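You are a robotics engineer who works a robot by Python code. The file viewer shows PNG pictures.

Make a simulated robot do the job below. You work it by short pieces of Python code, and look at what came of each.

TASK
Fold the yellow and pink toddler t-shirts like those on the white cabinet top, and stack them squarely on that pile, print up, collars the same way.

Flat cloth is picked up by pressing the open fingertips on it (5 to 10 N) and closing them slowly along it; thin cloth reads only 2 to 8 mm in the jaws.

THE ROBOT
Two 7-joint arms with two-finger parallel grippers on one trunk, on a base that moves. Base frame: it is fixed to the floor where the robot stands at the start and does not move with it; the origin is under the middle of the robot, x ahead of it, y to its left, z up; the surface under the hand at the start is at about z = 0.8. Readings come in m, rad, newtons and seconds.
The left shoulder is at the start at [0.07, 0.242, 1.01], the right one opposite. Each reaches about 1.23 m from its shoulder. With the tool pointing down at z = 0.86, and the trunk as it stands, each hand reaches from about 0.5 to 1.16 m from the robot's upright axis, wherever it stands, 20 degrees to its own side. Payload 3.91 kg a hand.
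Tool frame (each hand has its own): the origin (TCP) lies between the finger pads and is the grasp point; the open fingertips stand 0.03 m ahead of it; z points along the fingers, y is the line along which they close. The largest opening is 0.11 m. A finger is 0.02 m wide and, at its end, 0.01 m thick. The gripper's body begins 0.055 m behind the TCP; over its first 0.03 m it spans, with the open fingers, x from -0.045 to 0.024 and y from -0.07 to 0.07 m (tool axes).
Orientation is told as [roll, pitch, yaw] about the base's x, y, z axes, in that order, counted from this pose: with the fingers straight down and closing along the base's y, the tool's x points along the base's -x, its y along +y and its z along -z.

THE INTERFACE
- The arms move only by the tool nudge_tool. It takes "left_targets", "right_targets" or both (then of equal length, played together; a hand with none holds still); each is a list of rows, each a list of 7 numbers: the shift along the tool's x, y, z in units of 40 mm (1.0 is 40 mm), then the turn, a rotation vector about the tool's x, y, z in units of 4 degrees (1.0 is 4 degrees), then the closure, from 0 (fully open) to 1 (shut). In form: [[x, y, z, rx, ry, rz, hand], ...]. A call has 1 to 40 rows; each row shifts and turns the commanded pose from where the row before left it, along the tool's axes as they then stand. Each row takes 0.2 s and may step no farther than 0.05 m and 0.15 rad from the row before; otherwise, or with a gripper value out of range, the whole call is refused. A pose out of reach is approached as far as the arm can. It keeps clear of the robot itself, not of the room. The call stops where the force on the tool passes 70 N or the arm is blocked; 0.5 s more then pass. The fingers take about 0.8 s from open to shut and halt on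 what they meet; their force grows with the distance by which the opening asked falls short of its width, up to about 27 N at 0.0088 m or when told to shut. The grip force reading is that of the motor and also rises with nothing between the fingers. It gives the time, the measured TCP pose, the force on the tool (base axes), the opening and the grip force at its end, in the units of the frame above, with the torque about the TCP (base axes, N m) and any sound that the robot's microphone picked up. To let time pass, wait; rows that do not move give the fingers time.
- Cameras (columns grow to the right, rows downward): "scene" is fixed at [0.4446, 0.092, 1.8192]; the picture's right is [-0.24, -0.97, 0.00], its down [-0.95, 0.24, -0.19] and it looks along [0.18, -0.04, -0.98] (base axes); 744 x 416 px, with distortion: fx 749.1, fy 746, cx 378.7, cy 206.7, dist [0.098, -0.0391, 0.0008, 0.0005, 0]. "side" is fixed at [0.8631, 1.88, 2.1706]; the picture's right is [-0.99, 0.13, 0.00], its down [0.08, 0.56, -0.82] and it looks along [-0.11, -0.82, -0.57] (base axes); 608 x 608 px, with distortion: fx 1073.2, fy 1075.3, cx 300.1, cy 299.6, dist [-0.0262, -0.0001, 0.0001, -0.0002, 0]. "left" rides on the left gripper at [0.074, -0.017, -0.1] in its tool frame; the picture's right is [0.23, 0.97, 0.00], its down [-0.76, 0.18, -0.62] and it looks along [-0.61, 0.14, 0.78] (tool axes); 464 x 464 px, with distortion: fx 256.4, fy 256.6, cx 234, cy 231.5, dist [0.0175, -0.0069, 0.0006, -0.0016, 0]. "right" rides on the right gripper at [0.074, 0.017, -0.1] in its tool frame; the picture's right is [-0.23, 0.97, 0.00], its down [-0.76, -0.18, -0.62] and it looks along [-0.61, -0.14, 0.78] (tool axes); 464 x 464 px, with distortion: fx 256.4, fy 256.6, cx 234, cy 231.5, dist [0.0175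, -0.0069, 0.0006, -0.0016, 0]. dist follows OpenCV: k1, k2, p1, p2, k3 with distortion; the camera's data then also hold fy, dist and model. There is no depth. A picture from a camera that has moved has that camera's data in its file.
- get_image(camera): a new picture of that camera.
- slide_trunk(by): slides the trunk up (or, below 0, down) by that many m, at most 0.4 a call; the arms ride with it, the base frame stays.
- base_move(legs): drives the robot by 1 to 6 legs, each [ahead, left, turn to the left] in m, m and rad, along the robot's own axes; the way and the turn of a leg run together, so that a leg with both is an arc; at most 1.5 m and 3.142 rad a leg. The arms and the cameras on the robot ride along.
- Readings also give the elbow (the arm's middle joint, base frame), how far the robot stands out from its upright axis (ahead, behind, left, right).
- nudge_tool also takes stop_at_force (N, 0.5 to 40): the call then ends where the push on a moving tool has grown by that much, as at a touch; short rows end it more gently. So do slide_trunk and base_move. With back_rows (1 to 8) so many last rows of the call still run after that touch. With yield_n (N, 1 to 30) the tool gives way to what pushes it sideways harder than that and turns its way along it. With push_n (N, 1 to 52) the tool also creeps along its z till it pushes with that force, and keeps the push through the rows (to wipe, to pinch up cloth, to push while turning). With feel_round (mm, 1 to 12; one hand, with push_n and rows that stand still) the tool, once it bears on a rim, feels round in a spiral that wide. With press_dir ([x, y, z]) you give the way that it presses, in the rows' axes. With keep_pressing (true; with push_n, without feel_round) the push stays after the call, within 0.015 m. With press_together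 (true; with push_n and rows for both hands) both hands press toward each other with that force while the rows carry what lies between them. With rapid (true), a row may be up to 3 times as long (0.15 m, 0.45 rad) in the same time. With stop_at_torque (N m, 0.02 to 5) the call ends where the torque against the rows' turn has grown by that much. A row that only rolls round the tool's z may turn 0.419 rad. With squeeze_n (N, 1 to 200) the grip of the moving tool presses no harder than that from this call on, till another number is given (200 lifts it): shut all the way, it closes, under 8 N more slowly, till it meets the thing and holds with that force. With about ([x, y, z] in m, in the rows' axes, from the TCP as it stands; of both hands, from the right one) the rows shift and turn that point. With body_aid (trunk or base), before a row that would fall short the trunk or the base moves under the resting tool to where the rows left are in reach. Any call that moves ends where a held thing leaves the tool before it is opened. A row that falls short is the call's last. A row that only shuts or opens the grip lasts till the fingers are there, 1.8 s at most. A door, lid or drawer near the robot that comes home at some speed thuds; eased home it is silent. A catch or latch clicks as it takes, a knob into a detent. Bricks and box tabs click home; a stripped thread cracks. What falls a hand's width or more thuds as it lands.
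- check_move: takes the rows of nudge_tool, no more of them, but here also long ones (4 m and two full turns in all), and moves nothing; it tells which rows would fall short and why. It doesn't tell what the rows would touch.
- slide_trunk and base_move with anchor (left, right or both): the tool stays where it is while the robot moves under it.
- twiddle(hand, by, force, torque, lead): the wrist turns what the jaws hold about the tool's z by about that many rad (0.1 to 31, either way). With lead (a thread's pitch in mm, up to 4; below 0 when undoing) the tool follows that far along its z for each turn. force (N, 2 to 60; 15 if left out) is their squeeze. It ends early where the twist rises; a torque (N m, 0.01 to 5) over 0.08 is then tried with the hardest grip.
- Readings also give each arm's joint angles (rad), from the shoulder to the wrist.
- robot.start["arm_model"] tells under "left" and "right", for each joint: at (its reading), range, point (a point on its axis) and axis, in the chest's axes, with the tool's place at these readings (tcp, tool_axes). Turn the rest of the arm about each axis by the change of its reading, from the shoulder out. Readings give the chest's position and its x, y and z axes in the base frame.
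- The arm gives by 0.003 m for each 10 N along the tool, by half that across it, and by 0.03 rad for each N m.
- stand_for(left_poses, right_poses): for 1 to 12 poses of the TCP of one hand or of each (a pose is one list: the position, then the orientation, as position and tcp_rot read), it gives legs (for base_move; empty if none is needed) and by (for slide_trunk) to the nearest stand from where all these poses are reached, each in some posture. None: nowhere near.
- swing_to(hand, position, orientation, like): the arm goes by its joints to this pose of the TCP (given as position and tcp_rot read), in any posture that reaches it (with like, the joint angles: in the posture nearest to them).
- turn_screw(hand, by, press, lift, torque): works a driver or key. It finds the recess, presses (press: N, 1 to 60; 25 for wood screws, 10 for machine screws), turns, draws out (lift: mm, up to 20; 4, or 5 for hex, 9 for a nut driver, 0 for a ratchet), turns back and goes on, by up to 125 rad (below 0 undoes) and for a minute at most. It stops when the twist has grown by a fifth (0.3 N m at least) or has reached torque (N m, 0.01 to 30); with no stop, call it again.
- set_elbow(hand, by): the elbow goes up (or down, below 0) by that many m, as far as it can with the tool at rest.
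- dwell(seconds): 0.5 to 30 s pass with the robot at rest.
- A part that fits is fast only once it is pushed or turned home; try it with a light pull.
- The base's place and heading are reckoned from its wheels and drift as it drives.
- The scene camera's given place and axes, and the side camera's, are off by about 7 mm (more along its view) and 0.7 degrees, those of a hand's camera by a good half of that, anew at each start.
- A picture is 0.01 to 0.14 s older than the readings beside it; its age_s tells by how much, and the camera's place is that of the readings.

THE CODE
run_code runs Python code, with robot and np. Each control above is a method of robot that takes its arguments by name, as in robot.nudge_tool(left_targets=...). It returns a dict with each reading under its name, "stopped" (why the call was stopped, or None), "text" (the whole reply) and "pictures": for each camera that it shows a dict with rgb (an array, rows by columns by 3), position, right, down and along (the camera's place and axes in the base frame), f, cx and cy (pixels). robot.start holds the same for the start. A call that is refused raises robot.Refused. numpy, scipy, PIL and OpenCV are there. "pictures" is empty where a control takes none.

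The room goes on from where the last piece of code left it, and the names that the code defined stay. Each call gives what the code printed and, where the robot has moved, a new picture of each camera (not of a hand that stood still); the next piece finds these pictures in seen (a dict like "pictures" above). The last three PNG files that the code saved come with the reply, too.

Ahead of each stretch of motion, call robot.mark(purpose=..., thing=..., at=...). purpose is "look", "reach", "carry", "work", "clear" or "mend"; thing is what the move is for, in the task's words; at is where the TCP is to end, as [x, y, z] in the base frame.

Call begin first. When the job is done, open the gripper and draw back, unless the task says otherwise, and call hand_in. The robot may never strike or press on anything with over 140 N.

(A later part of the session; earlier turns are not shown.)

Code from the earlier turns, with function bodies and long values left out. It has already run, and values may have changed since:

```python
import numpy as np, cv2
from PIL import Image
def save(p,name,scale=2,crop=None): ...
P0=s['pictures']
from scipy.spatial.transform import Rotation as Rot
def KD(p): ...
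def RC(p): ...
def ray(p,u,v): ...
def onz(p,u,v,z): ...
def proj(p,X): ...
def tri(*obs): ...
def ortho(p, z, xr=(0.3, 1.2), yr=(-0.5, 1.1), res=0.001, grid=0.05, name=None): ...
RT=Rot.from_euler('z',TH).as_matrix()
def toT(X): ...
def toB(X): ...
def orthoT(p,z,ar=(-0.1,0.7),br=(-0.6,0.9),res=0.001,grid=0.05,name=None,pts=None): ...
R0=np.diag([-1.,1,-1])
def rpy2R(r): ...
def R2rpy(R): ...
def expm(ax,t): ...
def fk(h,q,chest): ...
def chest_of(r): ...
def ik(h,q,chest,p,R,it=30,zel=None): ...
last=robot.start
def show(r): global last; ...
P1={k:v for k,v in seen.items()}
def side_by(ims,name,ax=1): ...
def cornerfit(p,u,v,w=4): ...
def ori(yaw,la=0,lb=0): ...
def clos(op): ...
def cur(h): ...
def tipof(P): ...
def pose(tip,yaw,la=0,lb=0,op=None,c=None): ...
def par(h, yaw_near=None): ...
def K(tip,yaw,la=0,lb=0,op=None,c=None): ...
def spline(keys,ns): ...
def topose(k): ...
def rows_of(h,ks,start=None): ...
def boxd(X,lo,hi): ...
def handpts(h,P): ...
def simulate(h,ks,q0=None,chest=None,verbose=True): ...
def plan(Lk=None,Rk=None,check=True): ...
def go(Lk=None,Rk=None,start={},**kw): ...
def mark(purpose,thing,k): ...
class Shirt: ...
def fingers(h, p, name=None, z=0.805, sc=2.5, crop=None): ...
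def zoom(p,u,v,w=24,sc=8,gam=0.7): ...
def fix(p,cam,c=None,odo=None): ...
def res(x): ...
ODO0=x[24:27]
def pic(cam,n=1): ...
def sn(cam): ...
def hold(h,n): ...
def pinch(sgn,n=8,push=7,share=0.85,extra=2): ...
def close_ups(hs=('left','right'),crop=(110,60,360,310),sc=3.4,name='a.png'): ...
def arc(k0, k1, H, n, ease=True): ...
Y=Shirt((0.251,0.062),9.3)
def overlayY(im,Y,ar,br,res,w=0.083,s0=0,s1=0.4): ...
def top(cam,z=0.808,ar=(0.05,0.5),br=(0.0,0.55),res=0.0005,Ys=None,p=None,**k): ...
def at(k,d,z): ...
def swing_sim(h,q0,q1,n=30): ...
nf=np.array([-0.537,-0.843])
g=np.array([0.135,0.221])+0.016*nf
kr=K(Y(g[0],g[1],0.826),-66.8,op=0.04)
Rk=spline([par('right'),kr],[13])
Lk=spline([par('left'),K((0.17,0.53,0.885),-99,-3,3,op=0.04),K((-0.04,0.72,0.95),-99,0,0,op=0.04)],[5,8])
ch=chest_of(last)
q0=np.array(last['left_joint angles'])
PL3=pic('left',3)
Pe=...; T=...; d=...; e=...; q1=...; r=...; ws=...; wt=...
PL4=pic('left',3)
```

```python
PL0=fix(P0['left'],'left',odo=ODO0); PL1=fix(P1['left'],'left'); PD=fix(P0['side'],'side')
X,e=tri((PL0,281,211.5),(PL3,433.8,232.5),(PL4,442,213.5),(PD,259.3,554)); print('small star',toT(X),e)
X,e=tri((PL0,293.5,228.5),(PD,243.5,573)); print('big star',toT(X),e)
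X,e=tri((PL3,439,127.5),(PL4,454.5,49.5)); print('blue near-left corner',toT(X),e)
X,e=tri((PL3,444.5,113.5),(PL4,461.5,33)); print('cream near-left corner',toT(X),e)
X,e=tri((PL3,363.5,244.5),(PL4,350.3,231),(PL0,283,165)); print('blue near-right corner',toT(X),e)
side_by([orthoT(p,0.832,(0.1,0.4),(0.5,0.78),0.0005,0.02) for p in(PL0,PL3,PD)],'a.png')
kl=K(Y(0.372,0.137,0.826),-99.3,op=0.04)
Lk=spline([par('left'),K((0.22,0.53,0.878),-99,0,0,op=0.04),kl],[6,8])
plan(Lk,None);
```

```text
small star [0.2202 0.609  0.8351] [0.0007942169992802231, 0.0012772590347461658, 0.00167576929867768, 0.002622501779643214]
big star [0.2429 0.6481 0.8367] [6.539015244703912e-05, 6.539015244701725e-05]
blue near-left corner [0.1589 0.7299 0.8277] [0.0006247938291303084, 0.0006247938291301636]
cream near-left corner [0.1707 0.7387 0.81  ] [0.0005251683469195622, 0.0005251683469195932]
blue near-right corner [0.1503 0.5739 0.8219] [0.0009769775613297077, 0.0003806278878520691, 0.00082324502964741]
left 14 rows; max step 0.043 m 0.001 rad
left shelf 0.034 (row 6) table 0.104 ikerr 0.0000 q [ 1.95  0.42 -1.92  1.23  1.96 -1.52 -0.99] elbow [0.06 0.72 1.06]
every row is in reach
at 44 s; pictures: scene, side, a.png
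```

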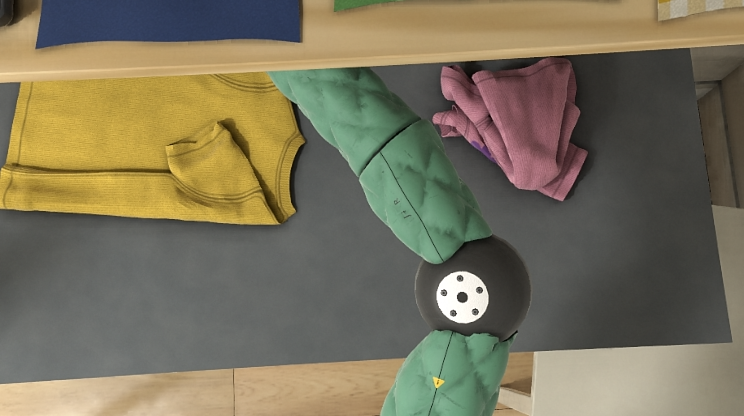

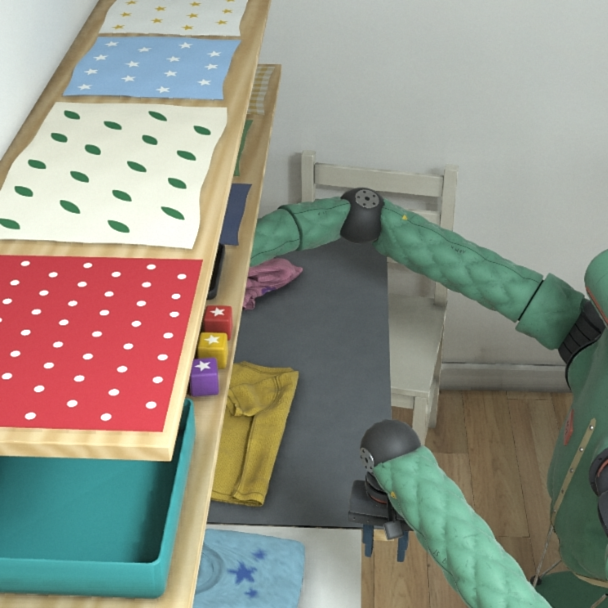

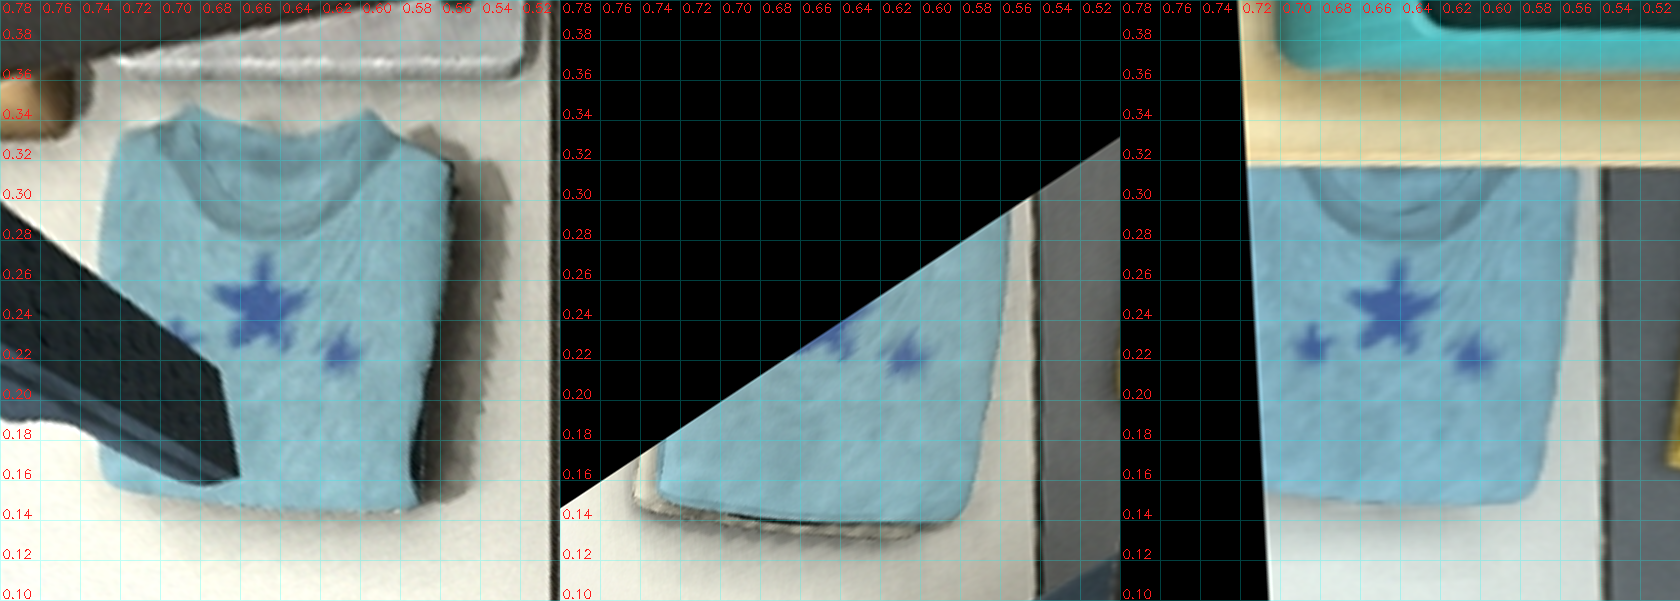

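```python
r=go(Lk,None)
pl,pr=pic('left',2),pic('right',2)
side_by([fingers('left',pl,crop=(60,20,400,320),z=0.803),fingers('right',pr,crop=(60,20,400,320),z=0.803)],'a.png')
Image.fromarray(top('scene',Ys=Y)).save('b.png')
```

```text
t 48.0 stopped None
left T [0.4479 0.4081 0.8563] rpyT [  0.2   0.1 -99.1] F [0.0, 0.2, 0.0] open 0.0394 gf 0.0 
    q [1.974, 0.431, -1.922, 1.262, 1.958, -1.513, -0.965] elb [0.0492 0.7277 1.067 ]
right T [0.477  0.1544 0.8561] rpyT [ -0.2  -0.2 -66.9] F [-0.1, 0.2, 0.0] open 0.0382 gf 0.0 
    q [1.948, 0.401, -1.916, 1.15, -1.189, 1.541, -1.297] elb [ 0.0542 -0.1312  1.057 ]
  | left joints allow a turn about the tool's z of: [1.92, -4.189]
left now [  0.4481   0.4081   0.8263 -99.0616  -0.2444  -0.0771   0.6364] miss [ 0.0018  0.0012  0.0003  0.2384 -0.2444 -0.0771]
at 48 s; pictures: scene, left, side, a.png, b.png
```

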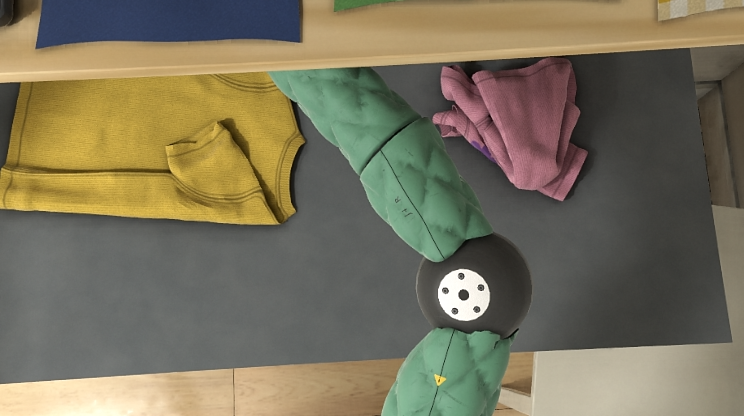

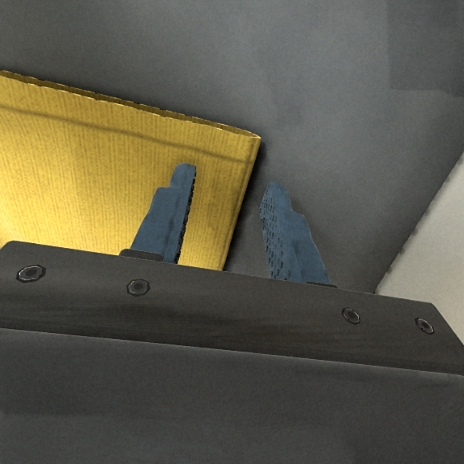

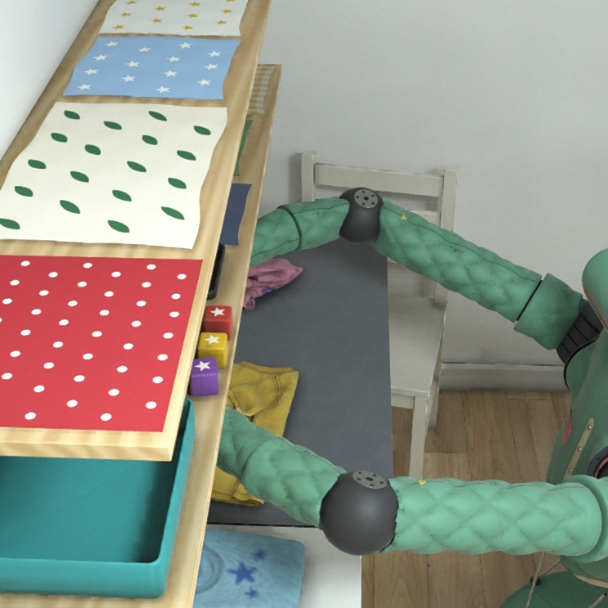

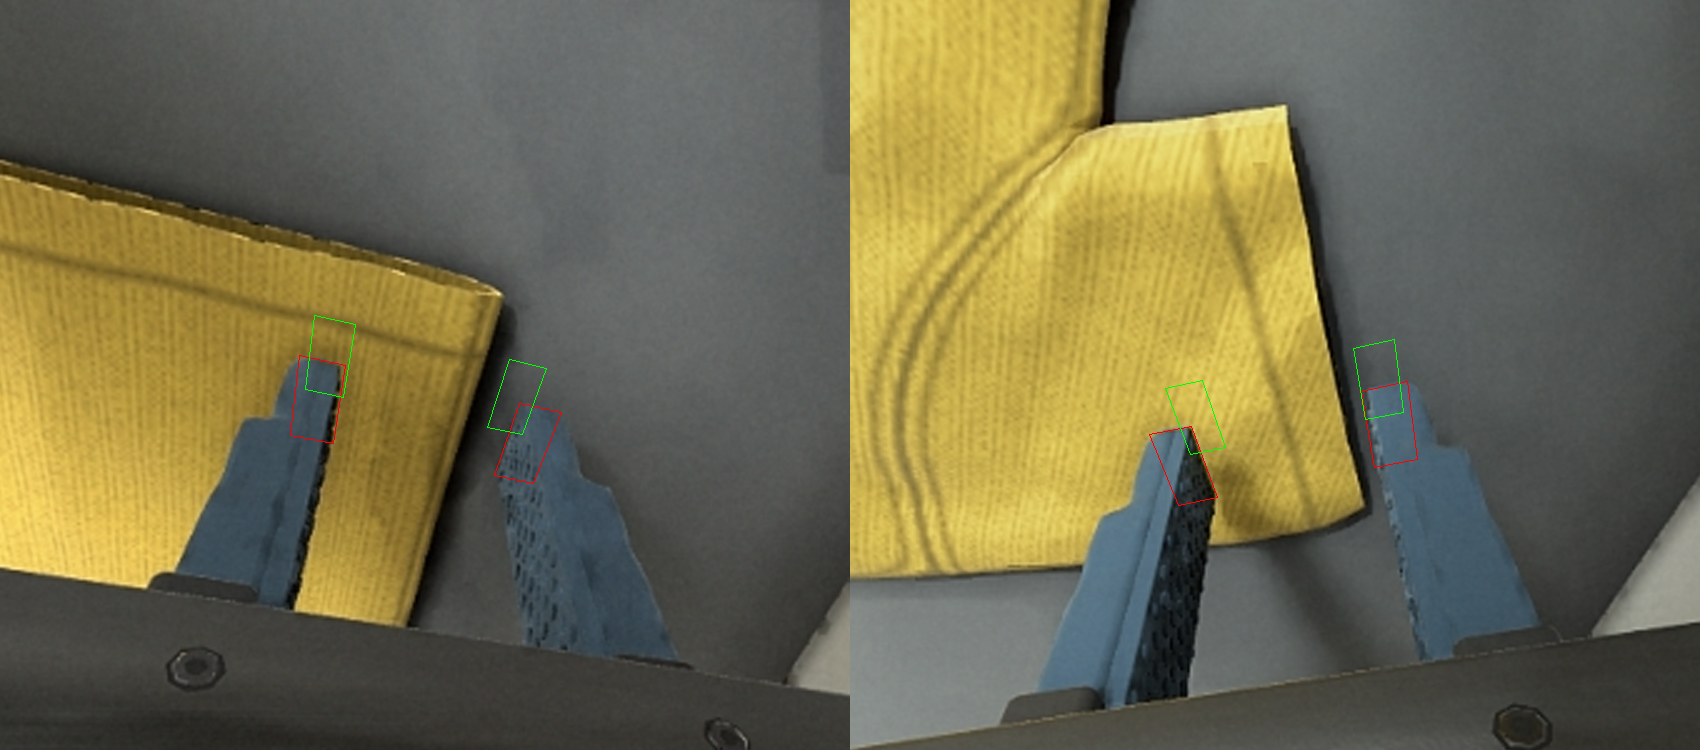

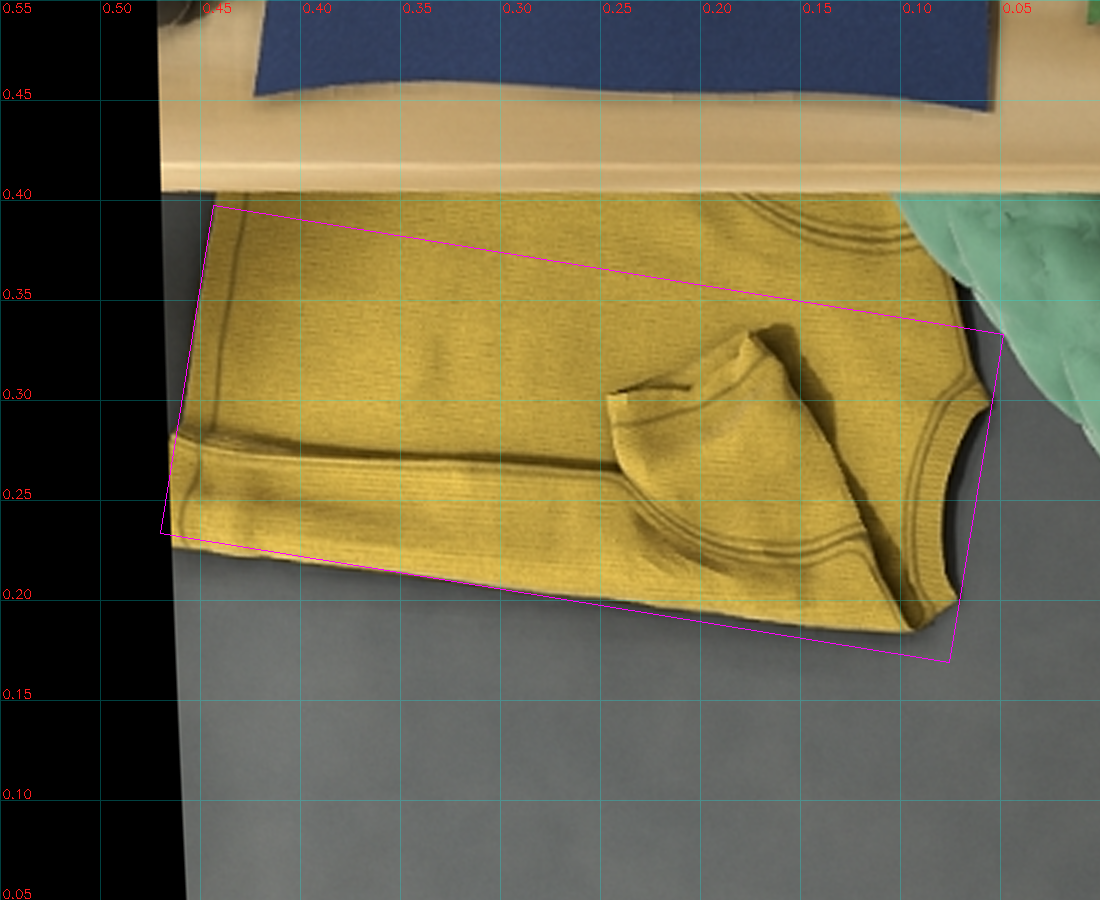

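```python
def down(ks,n=3,z=0.808,push=7,m=4):
    a={h:None for h in('left','right')}
    for h,k in ks.items():
        k=k.copy(); k[2]=z; a[h]=spline([par(h),k],[n])
    go(a['left'],a['right'])
    b={h:(hold(h,m) if h in ks else None) for h in a}
    return go(b['left'],b['right'],push_n=push)
kl=par('left'); kl[:2]-=0.003*Y.ew; kl[4:6]=0
kr=par('right'); kr[:2]+=0.002*(nf[0]*Y.es+nf[1]*Y.ew); kr[4:6]=0
r=down({'left':kl,'right':kr})
mark('work','yellow t-shirt',par('right'))
r=pinch({'left':-1,'right':-1},extra=3)
close_ups()
```

```text
t 49.0 stopped None
left T [0.4448 0.4087 0.8388] rpyT [  0.2   0.1 -99.1] F [0.1, 0.1, 0.3] open 0.0394 gf 0.0 
    q [1.957, 0.442, -1.922, 1.285, 1.943, -1.496, -0.951] elb [0.0513 0.7331 1.059 ]
right T [0.4747 0.1535 0.8378] rpyT [ -0.1   0.3 -66.3] F [0.0, 0.2, -0.5] open 0.0382 gf 0.1 
    q [1.93, 0.415, -1.915, 1.173, -1.196, 1.518, -1.297] elb [ 0.0543 -0.1373  1.048 ]
  | left joints allow a turn about the tool's z of: [1.92, -4.189]
  | right joints allow a turn about the tool's z of: [4.538, -1.745]
left now [  0.4449   0.4088   0.8088 -99.0616  -0.2444  -0.0771   0.6364] miss [-0.0002  0.0001  0.0008  0.     -0.2444 -0.0771]
right now [  0.4746   0.1536   0.8078 -66.3452   0.2199  -0.2164   0.6364] miss [-0.0005  0.0001 -0.0002  0.5162  0.2199 -0.2164]
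t 50.0 stopped None
left T [0.4446 0.4086 0.8317] rpyT [  0.2   0.1 -98.9] F [1.7, -0.5, 6.7] open 0.0389 gf 0.0 
    q [1.946, 0.442, -1.92, 1.285, 1.936, -1.491, -0.949] elb [0.0523 0.7333 1.054 ]
right T [0.4746 0.1534 0.8322] rpyT [ -0.1   0.3 -66.5] F [1.7, 0.8, 7.3] open 0.0379 gf 0.0 
    q [1.923, 0.415, -1.915, 1.173, -1.201, 1.513, -1.295] elb [ 0.0563 -0.1369  1.045 ]
  | left joints allow a turn about the tool's z of: [1.92, -4.189]
  | right joints allow a turn about the tool's z of: [4.538, -1.745]
left now [  0.4447   0.4086   0.8017 -98.947   -0.1876  -0.0865   0.6364] miss [-0.0002 -0.0001 -0.0071  0.1146  0.0568 -0.0094]
right now [  0.4745   0.1536   0.8022 -66.4598   0.2195  -0.2169   0.6364] miss [-0.0001 -0.     -0.0056 -0.1146 -0.0004 -0.0004]
t 52.4 stopped None
left T [0.4294 0.4109 0.8316] rpyT [  0.    0.  -99.1] F [2.7, -0.9, 5.6] open 0.0031 gf 27.9 
    q [1.951, 0.468, -1.911, 1.337, 1.93, -1.492, -0.927] elb [0.0467 0.7465 1.055 ]
right T [0.4608 0.1474 0.8324] rpyT [  0.2   0.2 -66.9] F [3.4, 1.0, 8.5] open 0.0031 gf 26.8 
    q [1.934, 0.447, -1.915, 1.23, -1.208, 1.503, -1.264] elb [ 0.0483 -0.1537  1.047 ]
  | left joints allow a turn about the tool's z of: [2.094, -4.189]
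  | right joints allow a turn about the tool's z of: [4.538, -1.745]
left [  0.4294   0.4109   0.8016 -99.1187   0.       0.       1.    ]
right [  0.4608   0.1475   0.8024 -66.8614  -0.0905  -0.2256   1.    ]
at 52 s; pictures: scene, right, left, side, a.png
```

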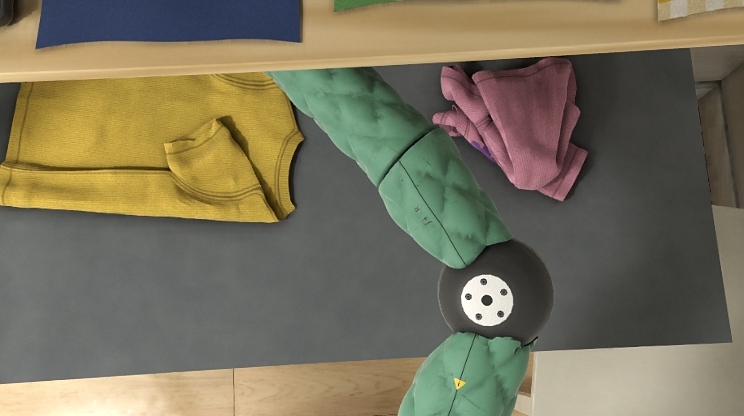

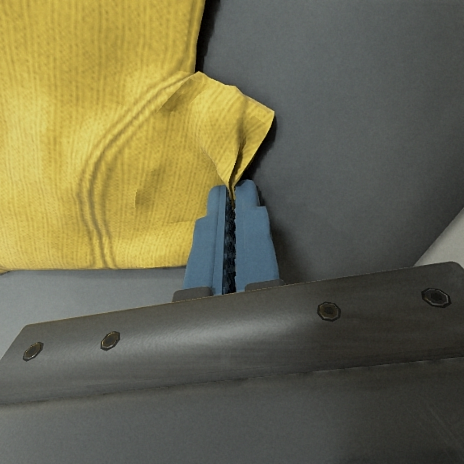

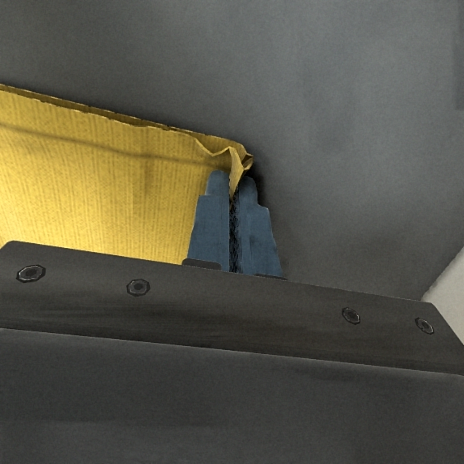

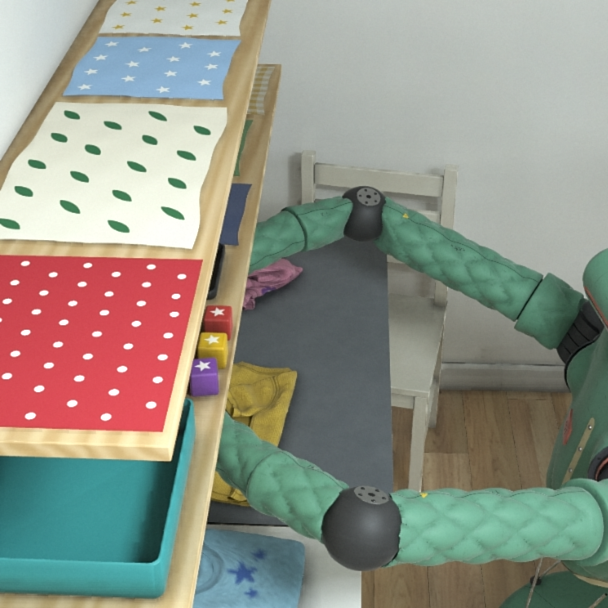

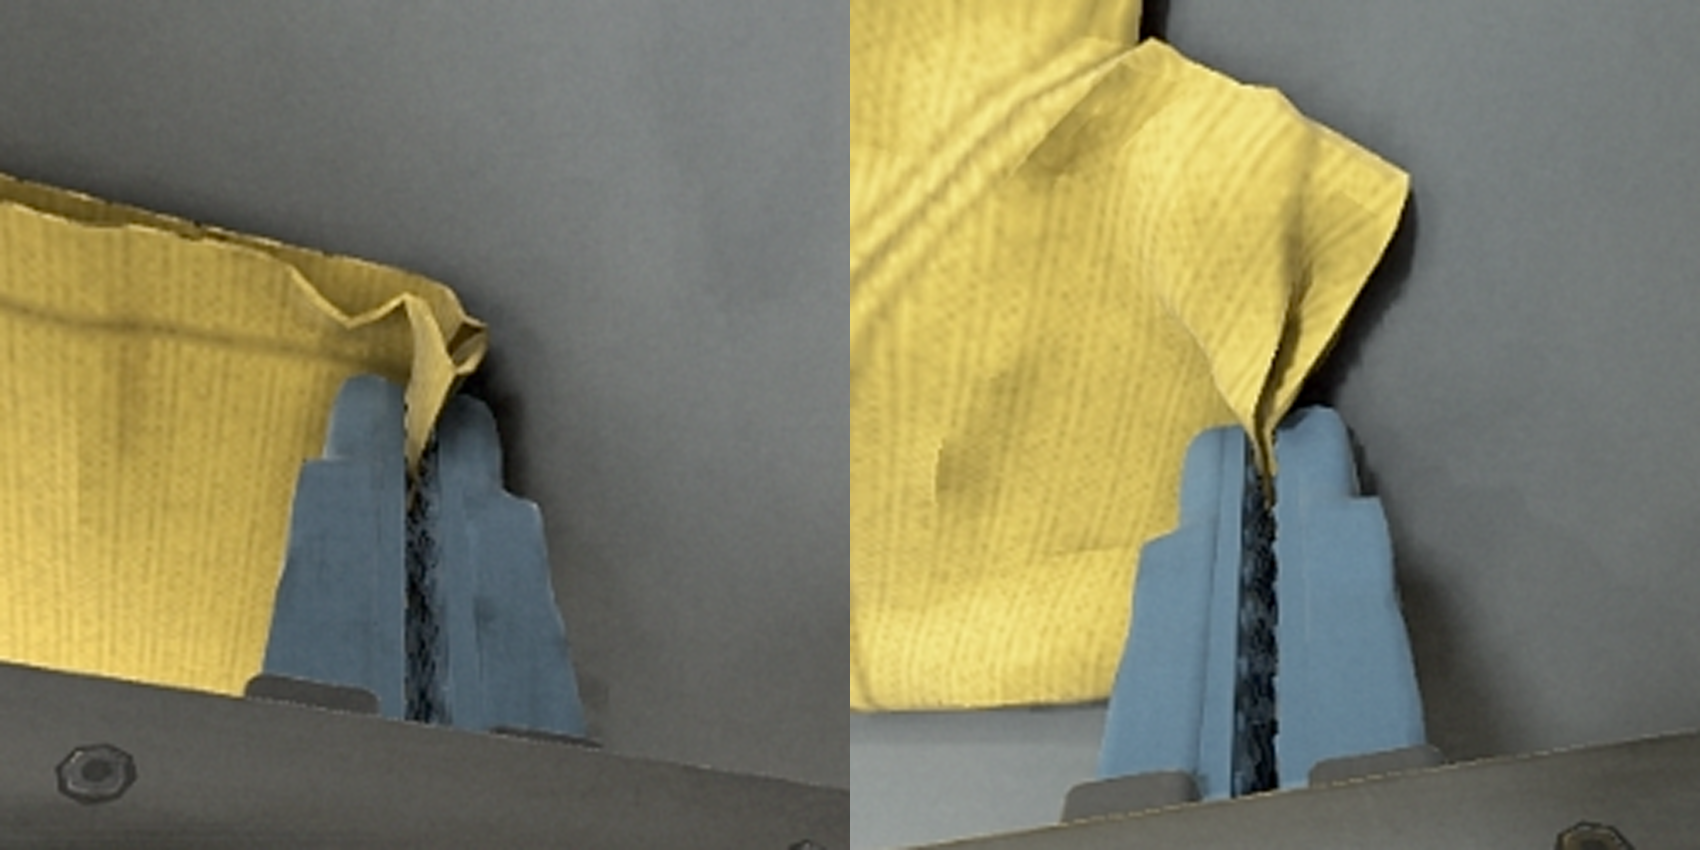

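```python
Y=Shirt((0.254,0.063),9.5)
l0,r0=par('left'),par('right')
sl,wl=Y.inv(l0); sr,wr=Y.inv(r0); print(sl,wl,sr,wr)
kl=K(Y(sl,2*0.080-wl-0.002,0.820),-99.5,la=-36,lb=6,c=1)
kr=K(Y(sr-0.005,2*0.089-wr,0.829),-127,la=-30,lb=15,c=1)
Lk=arc(l0,kl,0.024,16);Rk=arc(r0,kr,0.068,16)
# lean early, so that the wrist stays low at the top of the arc
u=np.sin(np.linspace(0,np.pi/2,17)[1:]); Rk[:,4]=r0[4]+(kr[4]-r0[4])*u; Rk[:,5]=r0[5]+(kr[5]-r0[5])*u
plan(Lk,Rk);
```

```text
0.37209935437836855 0.11556875321258189 0.11747784859049727 0.19005411052991247
left 16 rows; max step 0.011 m 0.050 rad
left shelf 0.075 (row 5) table 0.056 ikerr 0.0001 q [ 2.07  0.72 -1.97  1.91  1.32 -1.05 -0.45] elbow [-0.03  0.86  1.07]
right 16 rows; max step 0.026 m 0.092 rad
right shelf 0.035 (row 6) table 0.065 ikerr 0.0001 q [ 2.24  0.55 -2.09  2.02 -1.7   1.36  0.47] elbow [-0.04 -0.21  1.16]
hand-hand 0.096 (row 5)
every row is in reach
at 52 s; pictures: scene, side
```

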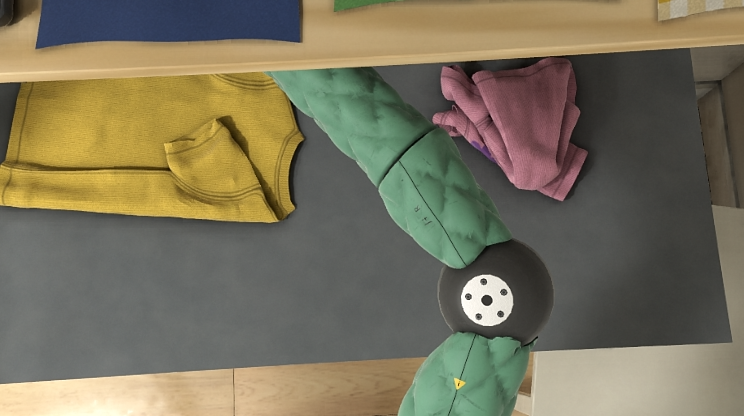

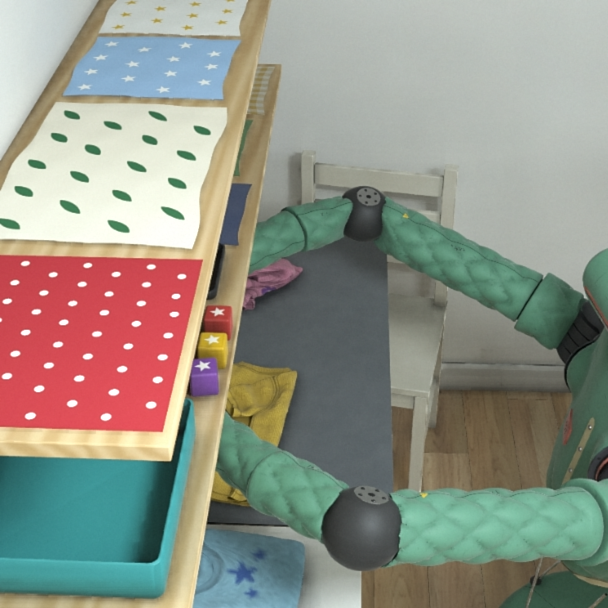

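```python
mark('work','yellow t-shirt',kr)
r=go(Lk,Rk)
Image.fromarray(top('scene',Ys=Y)).save('a.png')
side_by([top('left',ar=(0.15,0.5),br=(0.3,0.55),Ys=Y),top('right',ar=(0.15,0.5),br=(0.0,0.4),Ys=Y)],'b.png')
```

```text
t 56.7 stopped None
left T [0.3386 0.4263 0.8418] rpyT [ 36.4  -0.1 -99.5] F [0.0, -0.2, 0.2] open 0.0031 gf 27.3 
    q [2.075, 0.726, -1.974, 1.92, 1.319, -1.061, -0.438] elb [-0.0392  0.8677  1.075 ]
right T [0.2451 0.182  0.8507] rpyT [  32.9    5.5 -125.1] F [-0.5, 0.1, 0.0] open 0.0029 gf 27.1 
    q [2.241, 0.567, -2.084, 2.039, -1.703, 1.37, 0.475] elb [-0.0442 -0.2139  1.161 ]
  | left joints allow a turn about the tool's z of: [2.618, -3.491]
  | right joints allow a turn about the tool's z of: [2.618, -3.491]
left now [  0.3561   0.4233   0.8176 -99.4821 -35.8655   6.1147   1.    ] miss [-0.0011  0.0003 -0.0024  0.0179  0.1345  0.1147]
right now [   0.2598    0.1746    0.8256 -126.7556  -29.7437   14.959     1.    ] miss [-0.0009 -0.0014 -0.0034  0.2444  0.2563 -0.041 ]
at 57 s; pictures: scene, right, left, side, a.png, b.png
```

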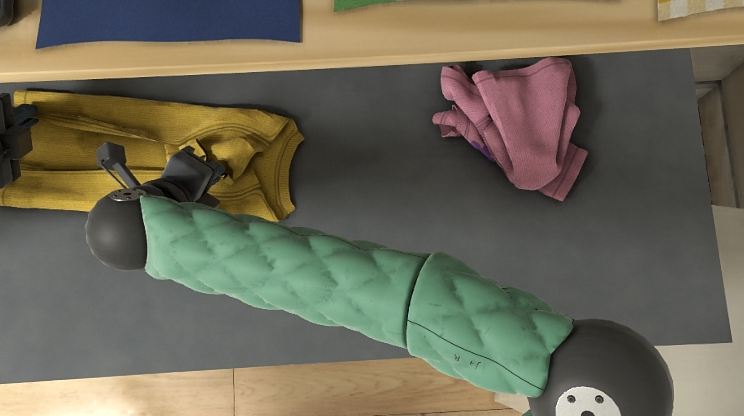

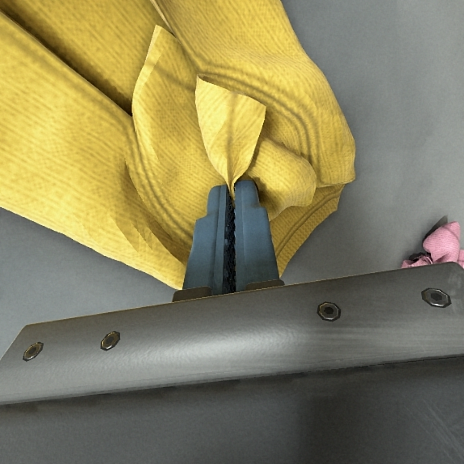

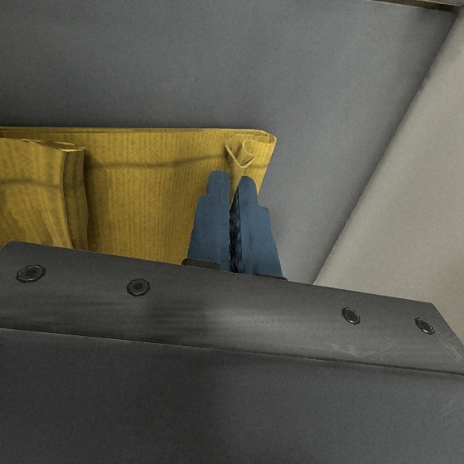

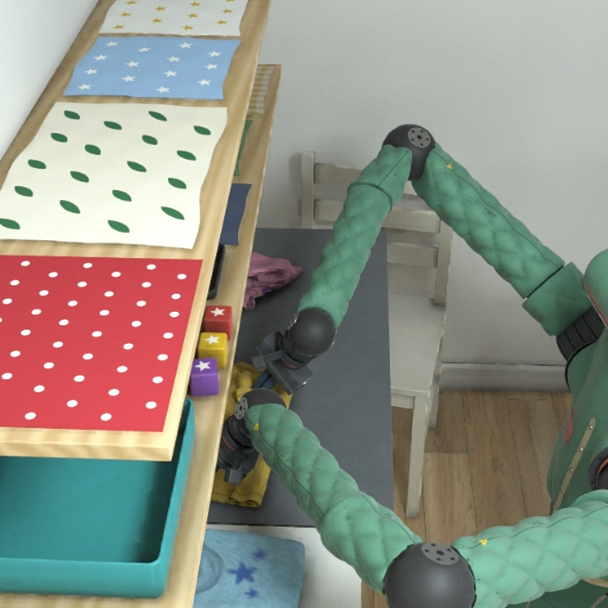

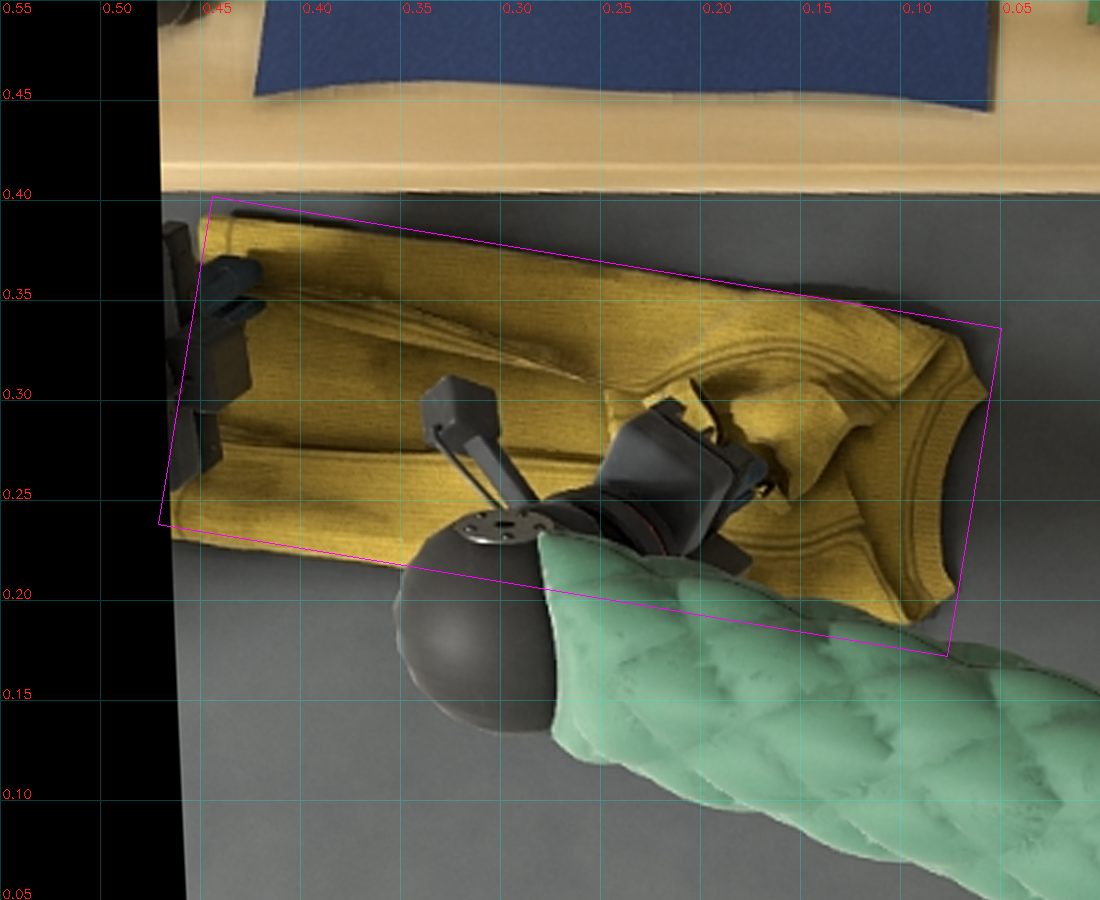

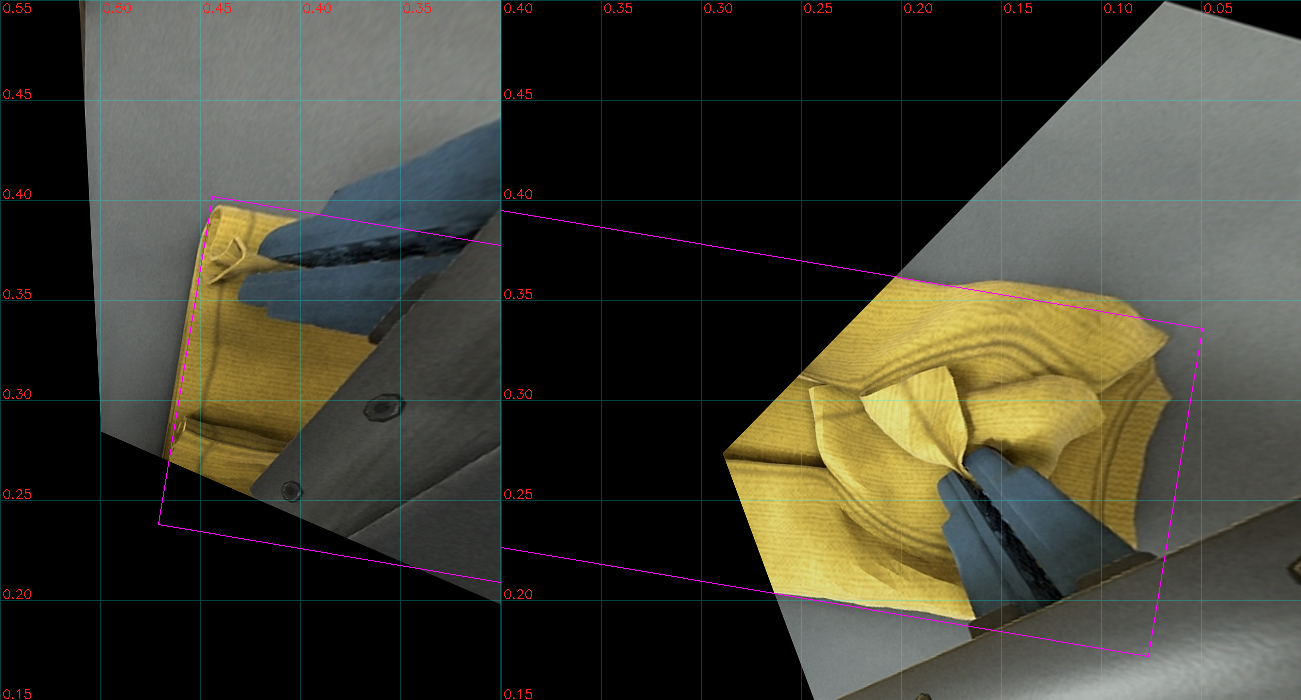

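```python
l0,r0=par('left'),par('right')
dl=-np.r_[Y.ew,0]; dr=np.array([np.cos(np.radians(155)),np.sin(np.radians(155)),0])
Lk=spline([l0,K(at(l0,0*dl,0.819),-99.5,-35,6,c=1),K(at(l0,0.005*dl,0.822),-99.5,-28,5,op=0.02),K(at(l0,0.046*dl,0.820),-99.5,-10,2,op=0.02),K(at(l0,0.06*dl,0.85),-92,-10,0,op=0.03)],[2,4,5,3])
Rk=spline([r0,K(at(r0,0.008*dr,0.828),-124,-30,14,c=1),K(at(r0,0.014*dr,0.831),-122,-25,11,op=0.02),K(at(r0,0.062*dr,0.828),-118,-8,3,op=0.02),K(at(r0,0.075*dr+[0,0.01,0],0.858),-108,0,0,op=0.03)],[2,4,5,3])
plan(Lk,Rk,check=False)
mark('clear','yellow t-shirt',Rk[-1])
r=go(Lk,Rk)
Image.fromarray(top('scene',Ys=Y)).save('a.png')
side_by([top('left',ar=(0.15,0.5),br=(0.3,0.55),Ys=Y),top('right',0.815,ar=(0.15,0.5),br=(0.0,0.4),Ys=Y)],'b.png')
```

```text
left 14 rows; max step 0.014 m 0.084 rad
left shelf 0.060 (row 13) table 0.055 ikerr 0.0001 q [ 2.12  0.67 -1.95  1.78  1.83 -1.38 -0.56] elbow [-0.03  0.84  1.1 ]
right 14 rows; max step 0.015 m 0.086 rad
right shelf 0.067 (row 13) table 0.064 ikerr 0.0001 q [ 2.15  0.6  -1.9   1.9  -1.12  1.45 -0.08] elbow [-0.03 -0.23  1.12]
hand-hand 0.081 (row 13)
t 60.0 stopped None
left T [0.2916 0.4332 0.8788] rpyT [ 10.2   0.4 -92.1] F [-0.2, 0.2, 0.2] open 0.0302 gf 0.0 
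    q [2.129, 0.672, -1.941, 1.803, 1.824, -1.382, -0.55] elb [-0.0357  0.844   1.106 ]
right T [0.192  0.2162 0.8878] rpyT [   0.3   -0.1 -107.9] F [-0.1, 0.3, -0.2] open 0.0302 gf 0.0 
    q [2.149, 0.616, -1.885, 1.915, -1.133, 1.457, -0.063] elb [-0.0342 -0.2344  1.124 ]
  | left joints allow a turn about the tool's z of: [2.443, -3.665]
  | right joints allow a turn about the tool's z of: [3.491, -2.967]
left now [  0.2969   0.4332   0.8493 -92.1644 -10.2064  -0.0177   0.7273] miss [-0.      0.     -0.0007 -0.1644 -0.2064 -0.0177]
right now [   0.1922    0.216     0.8578 -107.942    -0.2372    0.1973    0.7273] miss [ 0.0003 -0.0002 -0.0002  0.058  -0.2372  0.1973]
at 60 s; pictures: scene, right, left, side, a.png, b.png
```

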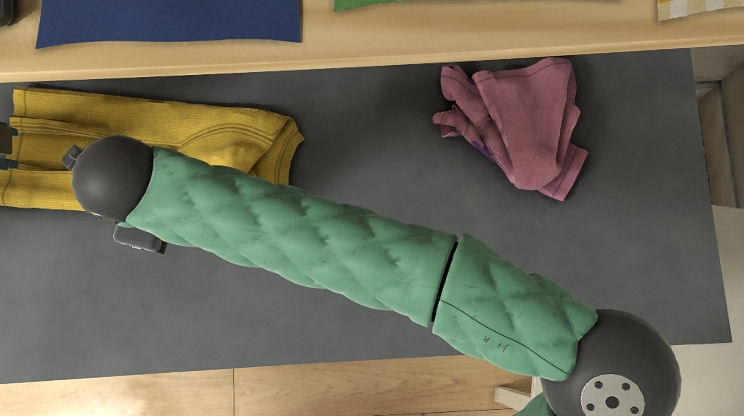

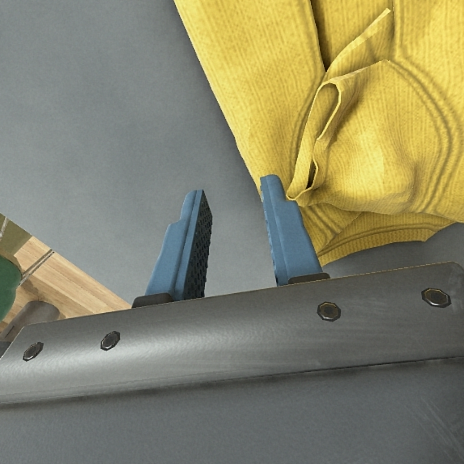

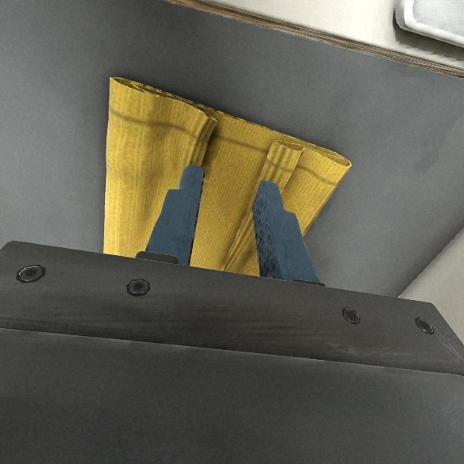

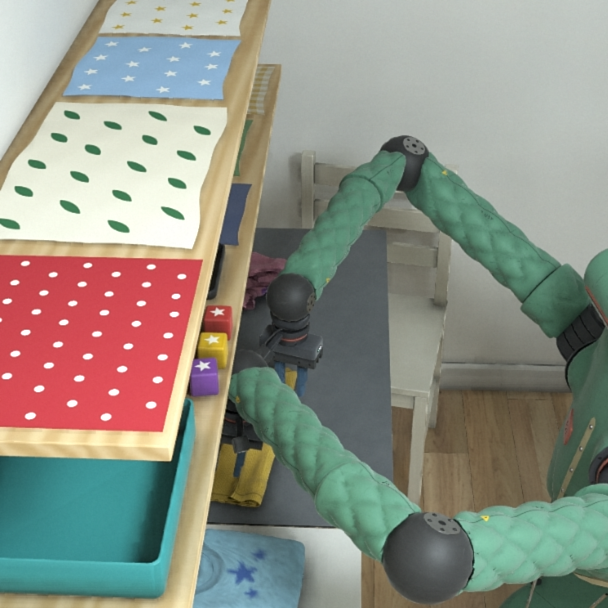

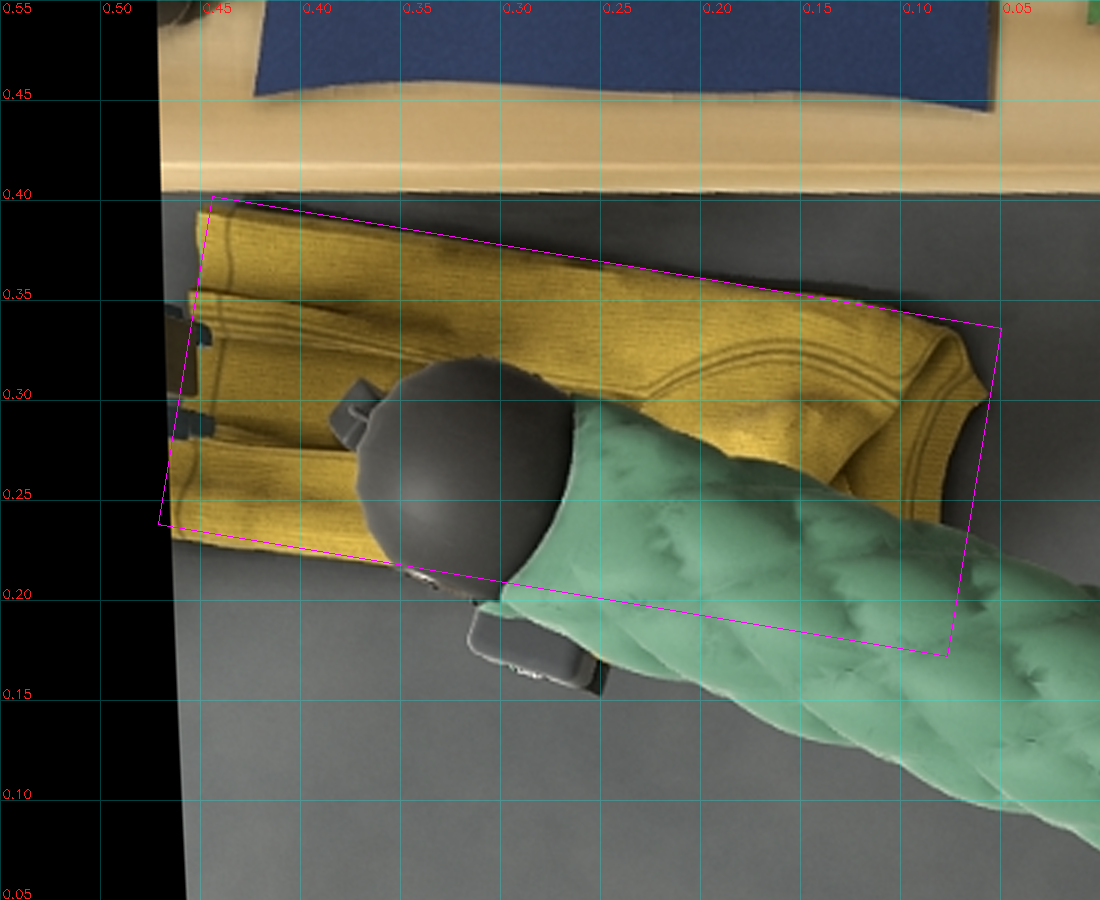

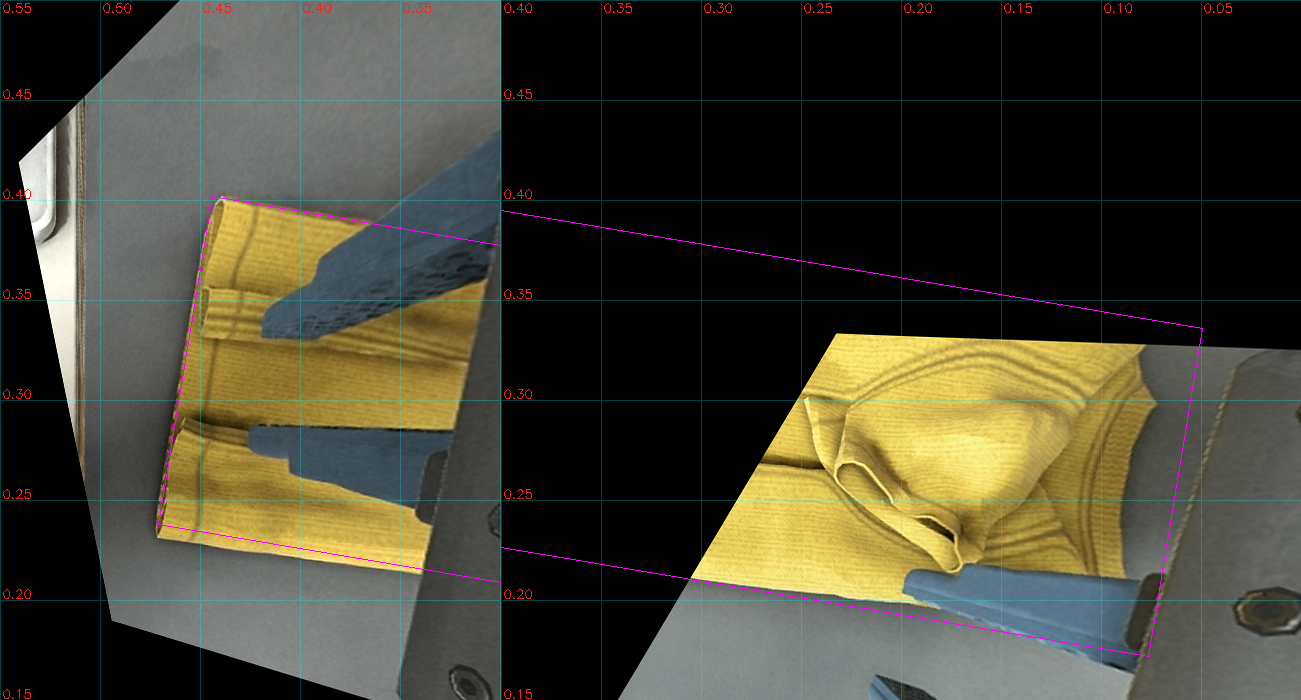

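```python
def KR(tip,R,yaw_near,c):
    up=-R[:,2]; ang=np.degrees(np.arccos(np.clip(up[2],-1,1))); n=np.hypot(up[0],up[1])
    la,lb=(0,0) if n<1e-9 else (ang*up[0]/n,ang*up[1]/n)
    Rz=Rot.from_rotvec(np.radians([-lb,la,0])).as_matrix().T@R@R0.T; yaw=np.degrees(np.arctan2(Rz[1,0],Rz[0,0]))
    yaw+=360*np.round((yaw_near-yaw)/360); return np.r_[tip,yaw,la,lb,c]
def pair(mid,yaw,roll,c,wl=-0.058,wr=0.054,ol=-12,orr=15,dz=(0,0)):
    # two hands side by side on one edge; yaw: heading of the line left hand -> right hand; roll: wrists lean toward the tool's +y
    Rz=Rot.from_euler('z',yaw,degrees=True).as_matrix(); out=[]
    for w,o,d in((wl,ol,dz[0]),(wr,orr,dz[1])):
        R=Rz@Rot.from_euler('x',-roll,degrees=True).as_matrix()@Rot.from_euler('y',o,degrees=True).as_matrix()@R0
        out.append(KR(np.array(mid,float)+Rz@[w,0,0]+[0,0,d],R,yaw,c))
    return out
kl,kr=pair(Y(0.381,0,0.832),-9.5,0,clos(0.046))
print(kl,kr)
l0,r0=par('left'),par('right')
ml=(l0+kl)/2; ml[:3]=[0.262,0.452,0.852]; ml[3]=-40
mr=(r0+kr)/2; mr[:3]=[0.335,0.30,0.865]; mr[3]=-50; mr[4]=11
Lk=spline([l0,ml,kl],[7,8]);Rk=spline([r0,mr,kr],[7,8])
plan(Lk,Rk)
def half(s0,s1,z0,z1,H,n,roll1,yaw=-9.5,**k):
    Ls=[];Rs=[]
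    for i in range(1,n+1):
        t=i/n; u=0.5*t+0.5*(3*t*t-2*t**3); ph=np.pi*u; f=(1-np.cos(ph))/2
        a,b=pair(Y(s0+(s1-s0)*f,0,z0+(z1-z0)*f+H*np.sin(ph)**0.9),yaw,roll1*np.sin(ph/2),1.,**k); Ls.append(a);Rs.append(b)
    return np.array(Ls),np.array(Rs)
L2k,R2k=half(0.362,0.058,0.803,0.83,0.075,18,-25)
plan(np.vstack([Lk,L2k]),np.vstack([Rk,R2k]));
```

```text
[  0.2597   0.4483   0.832   -9.5    -11.8354   1.9806   0.5818] [ 0.3701  0.4299  0.832  -9.5    14.7943 -2.4757  0.5818]
left 15 rows; max step 0.008 m 0.157 rad
left shelf 0.060 (row 1) table 0.106 ikerr 0.0001 q [ 2.21  0.72 -2.07  1.91  1.84 -1.25  0.91] elbow [-0.06  0.86  1.12]
right 15 rows; max step 0.030 m 0.172 rad
right shelf 0.044 (row 3) table 0.098 ikerr 0.0000 q [ 1.8   0.08 -1.64  1.03 -1.11  1.76 -2.  ] elbow [0.1  0.04 1.  ]
hand-hand 0.034 (row 14)
every row is in reach
left 33 rows; max step 0.034 m 0.157 rad
left shelf 0.060 (row 22) table 0.077 ikerr 0.0001 q [ 2.23 -0.   -2.03  1.65  1.9  -1.5   1.22] elbow [0.02 0.5  1.2 ]
right 33 rows; max step 0.034 m 0.172 rad
right shelf 0.033 (row 23) table 0.069 ikerr 0.0001 q [ 1.69  0.78 -1.47  1.55 -1.03  1.55 -2.22] elbow [-0.02 -0.31  0.93]
hand-hand 0.034 (row 29)
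every row is in reach
at 60 s; pictures: scene, side
```

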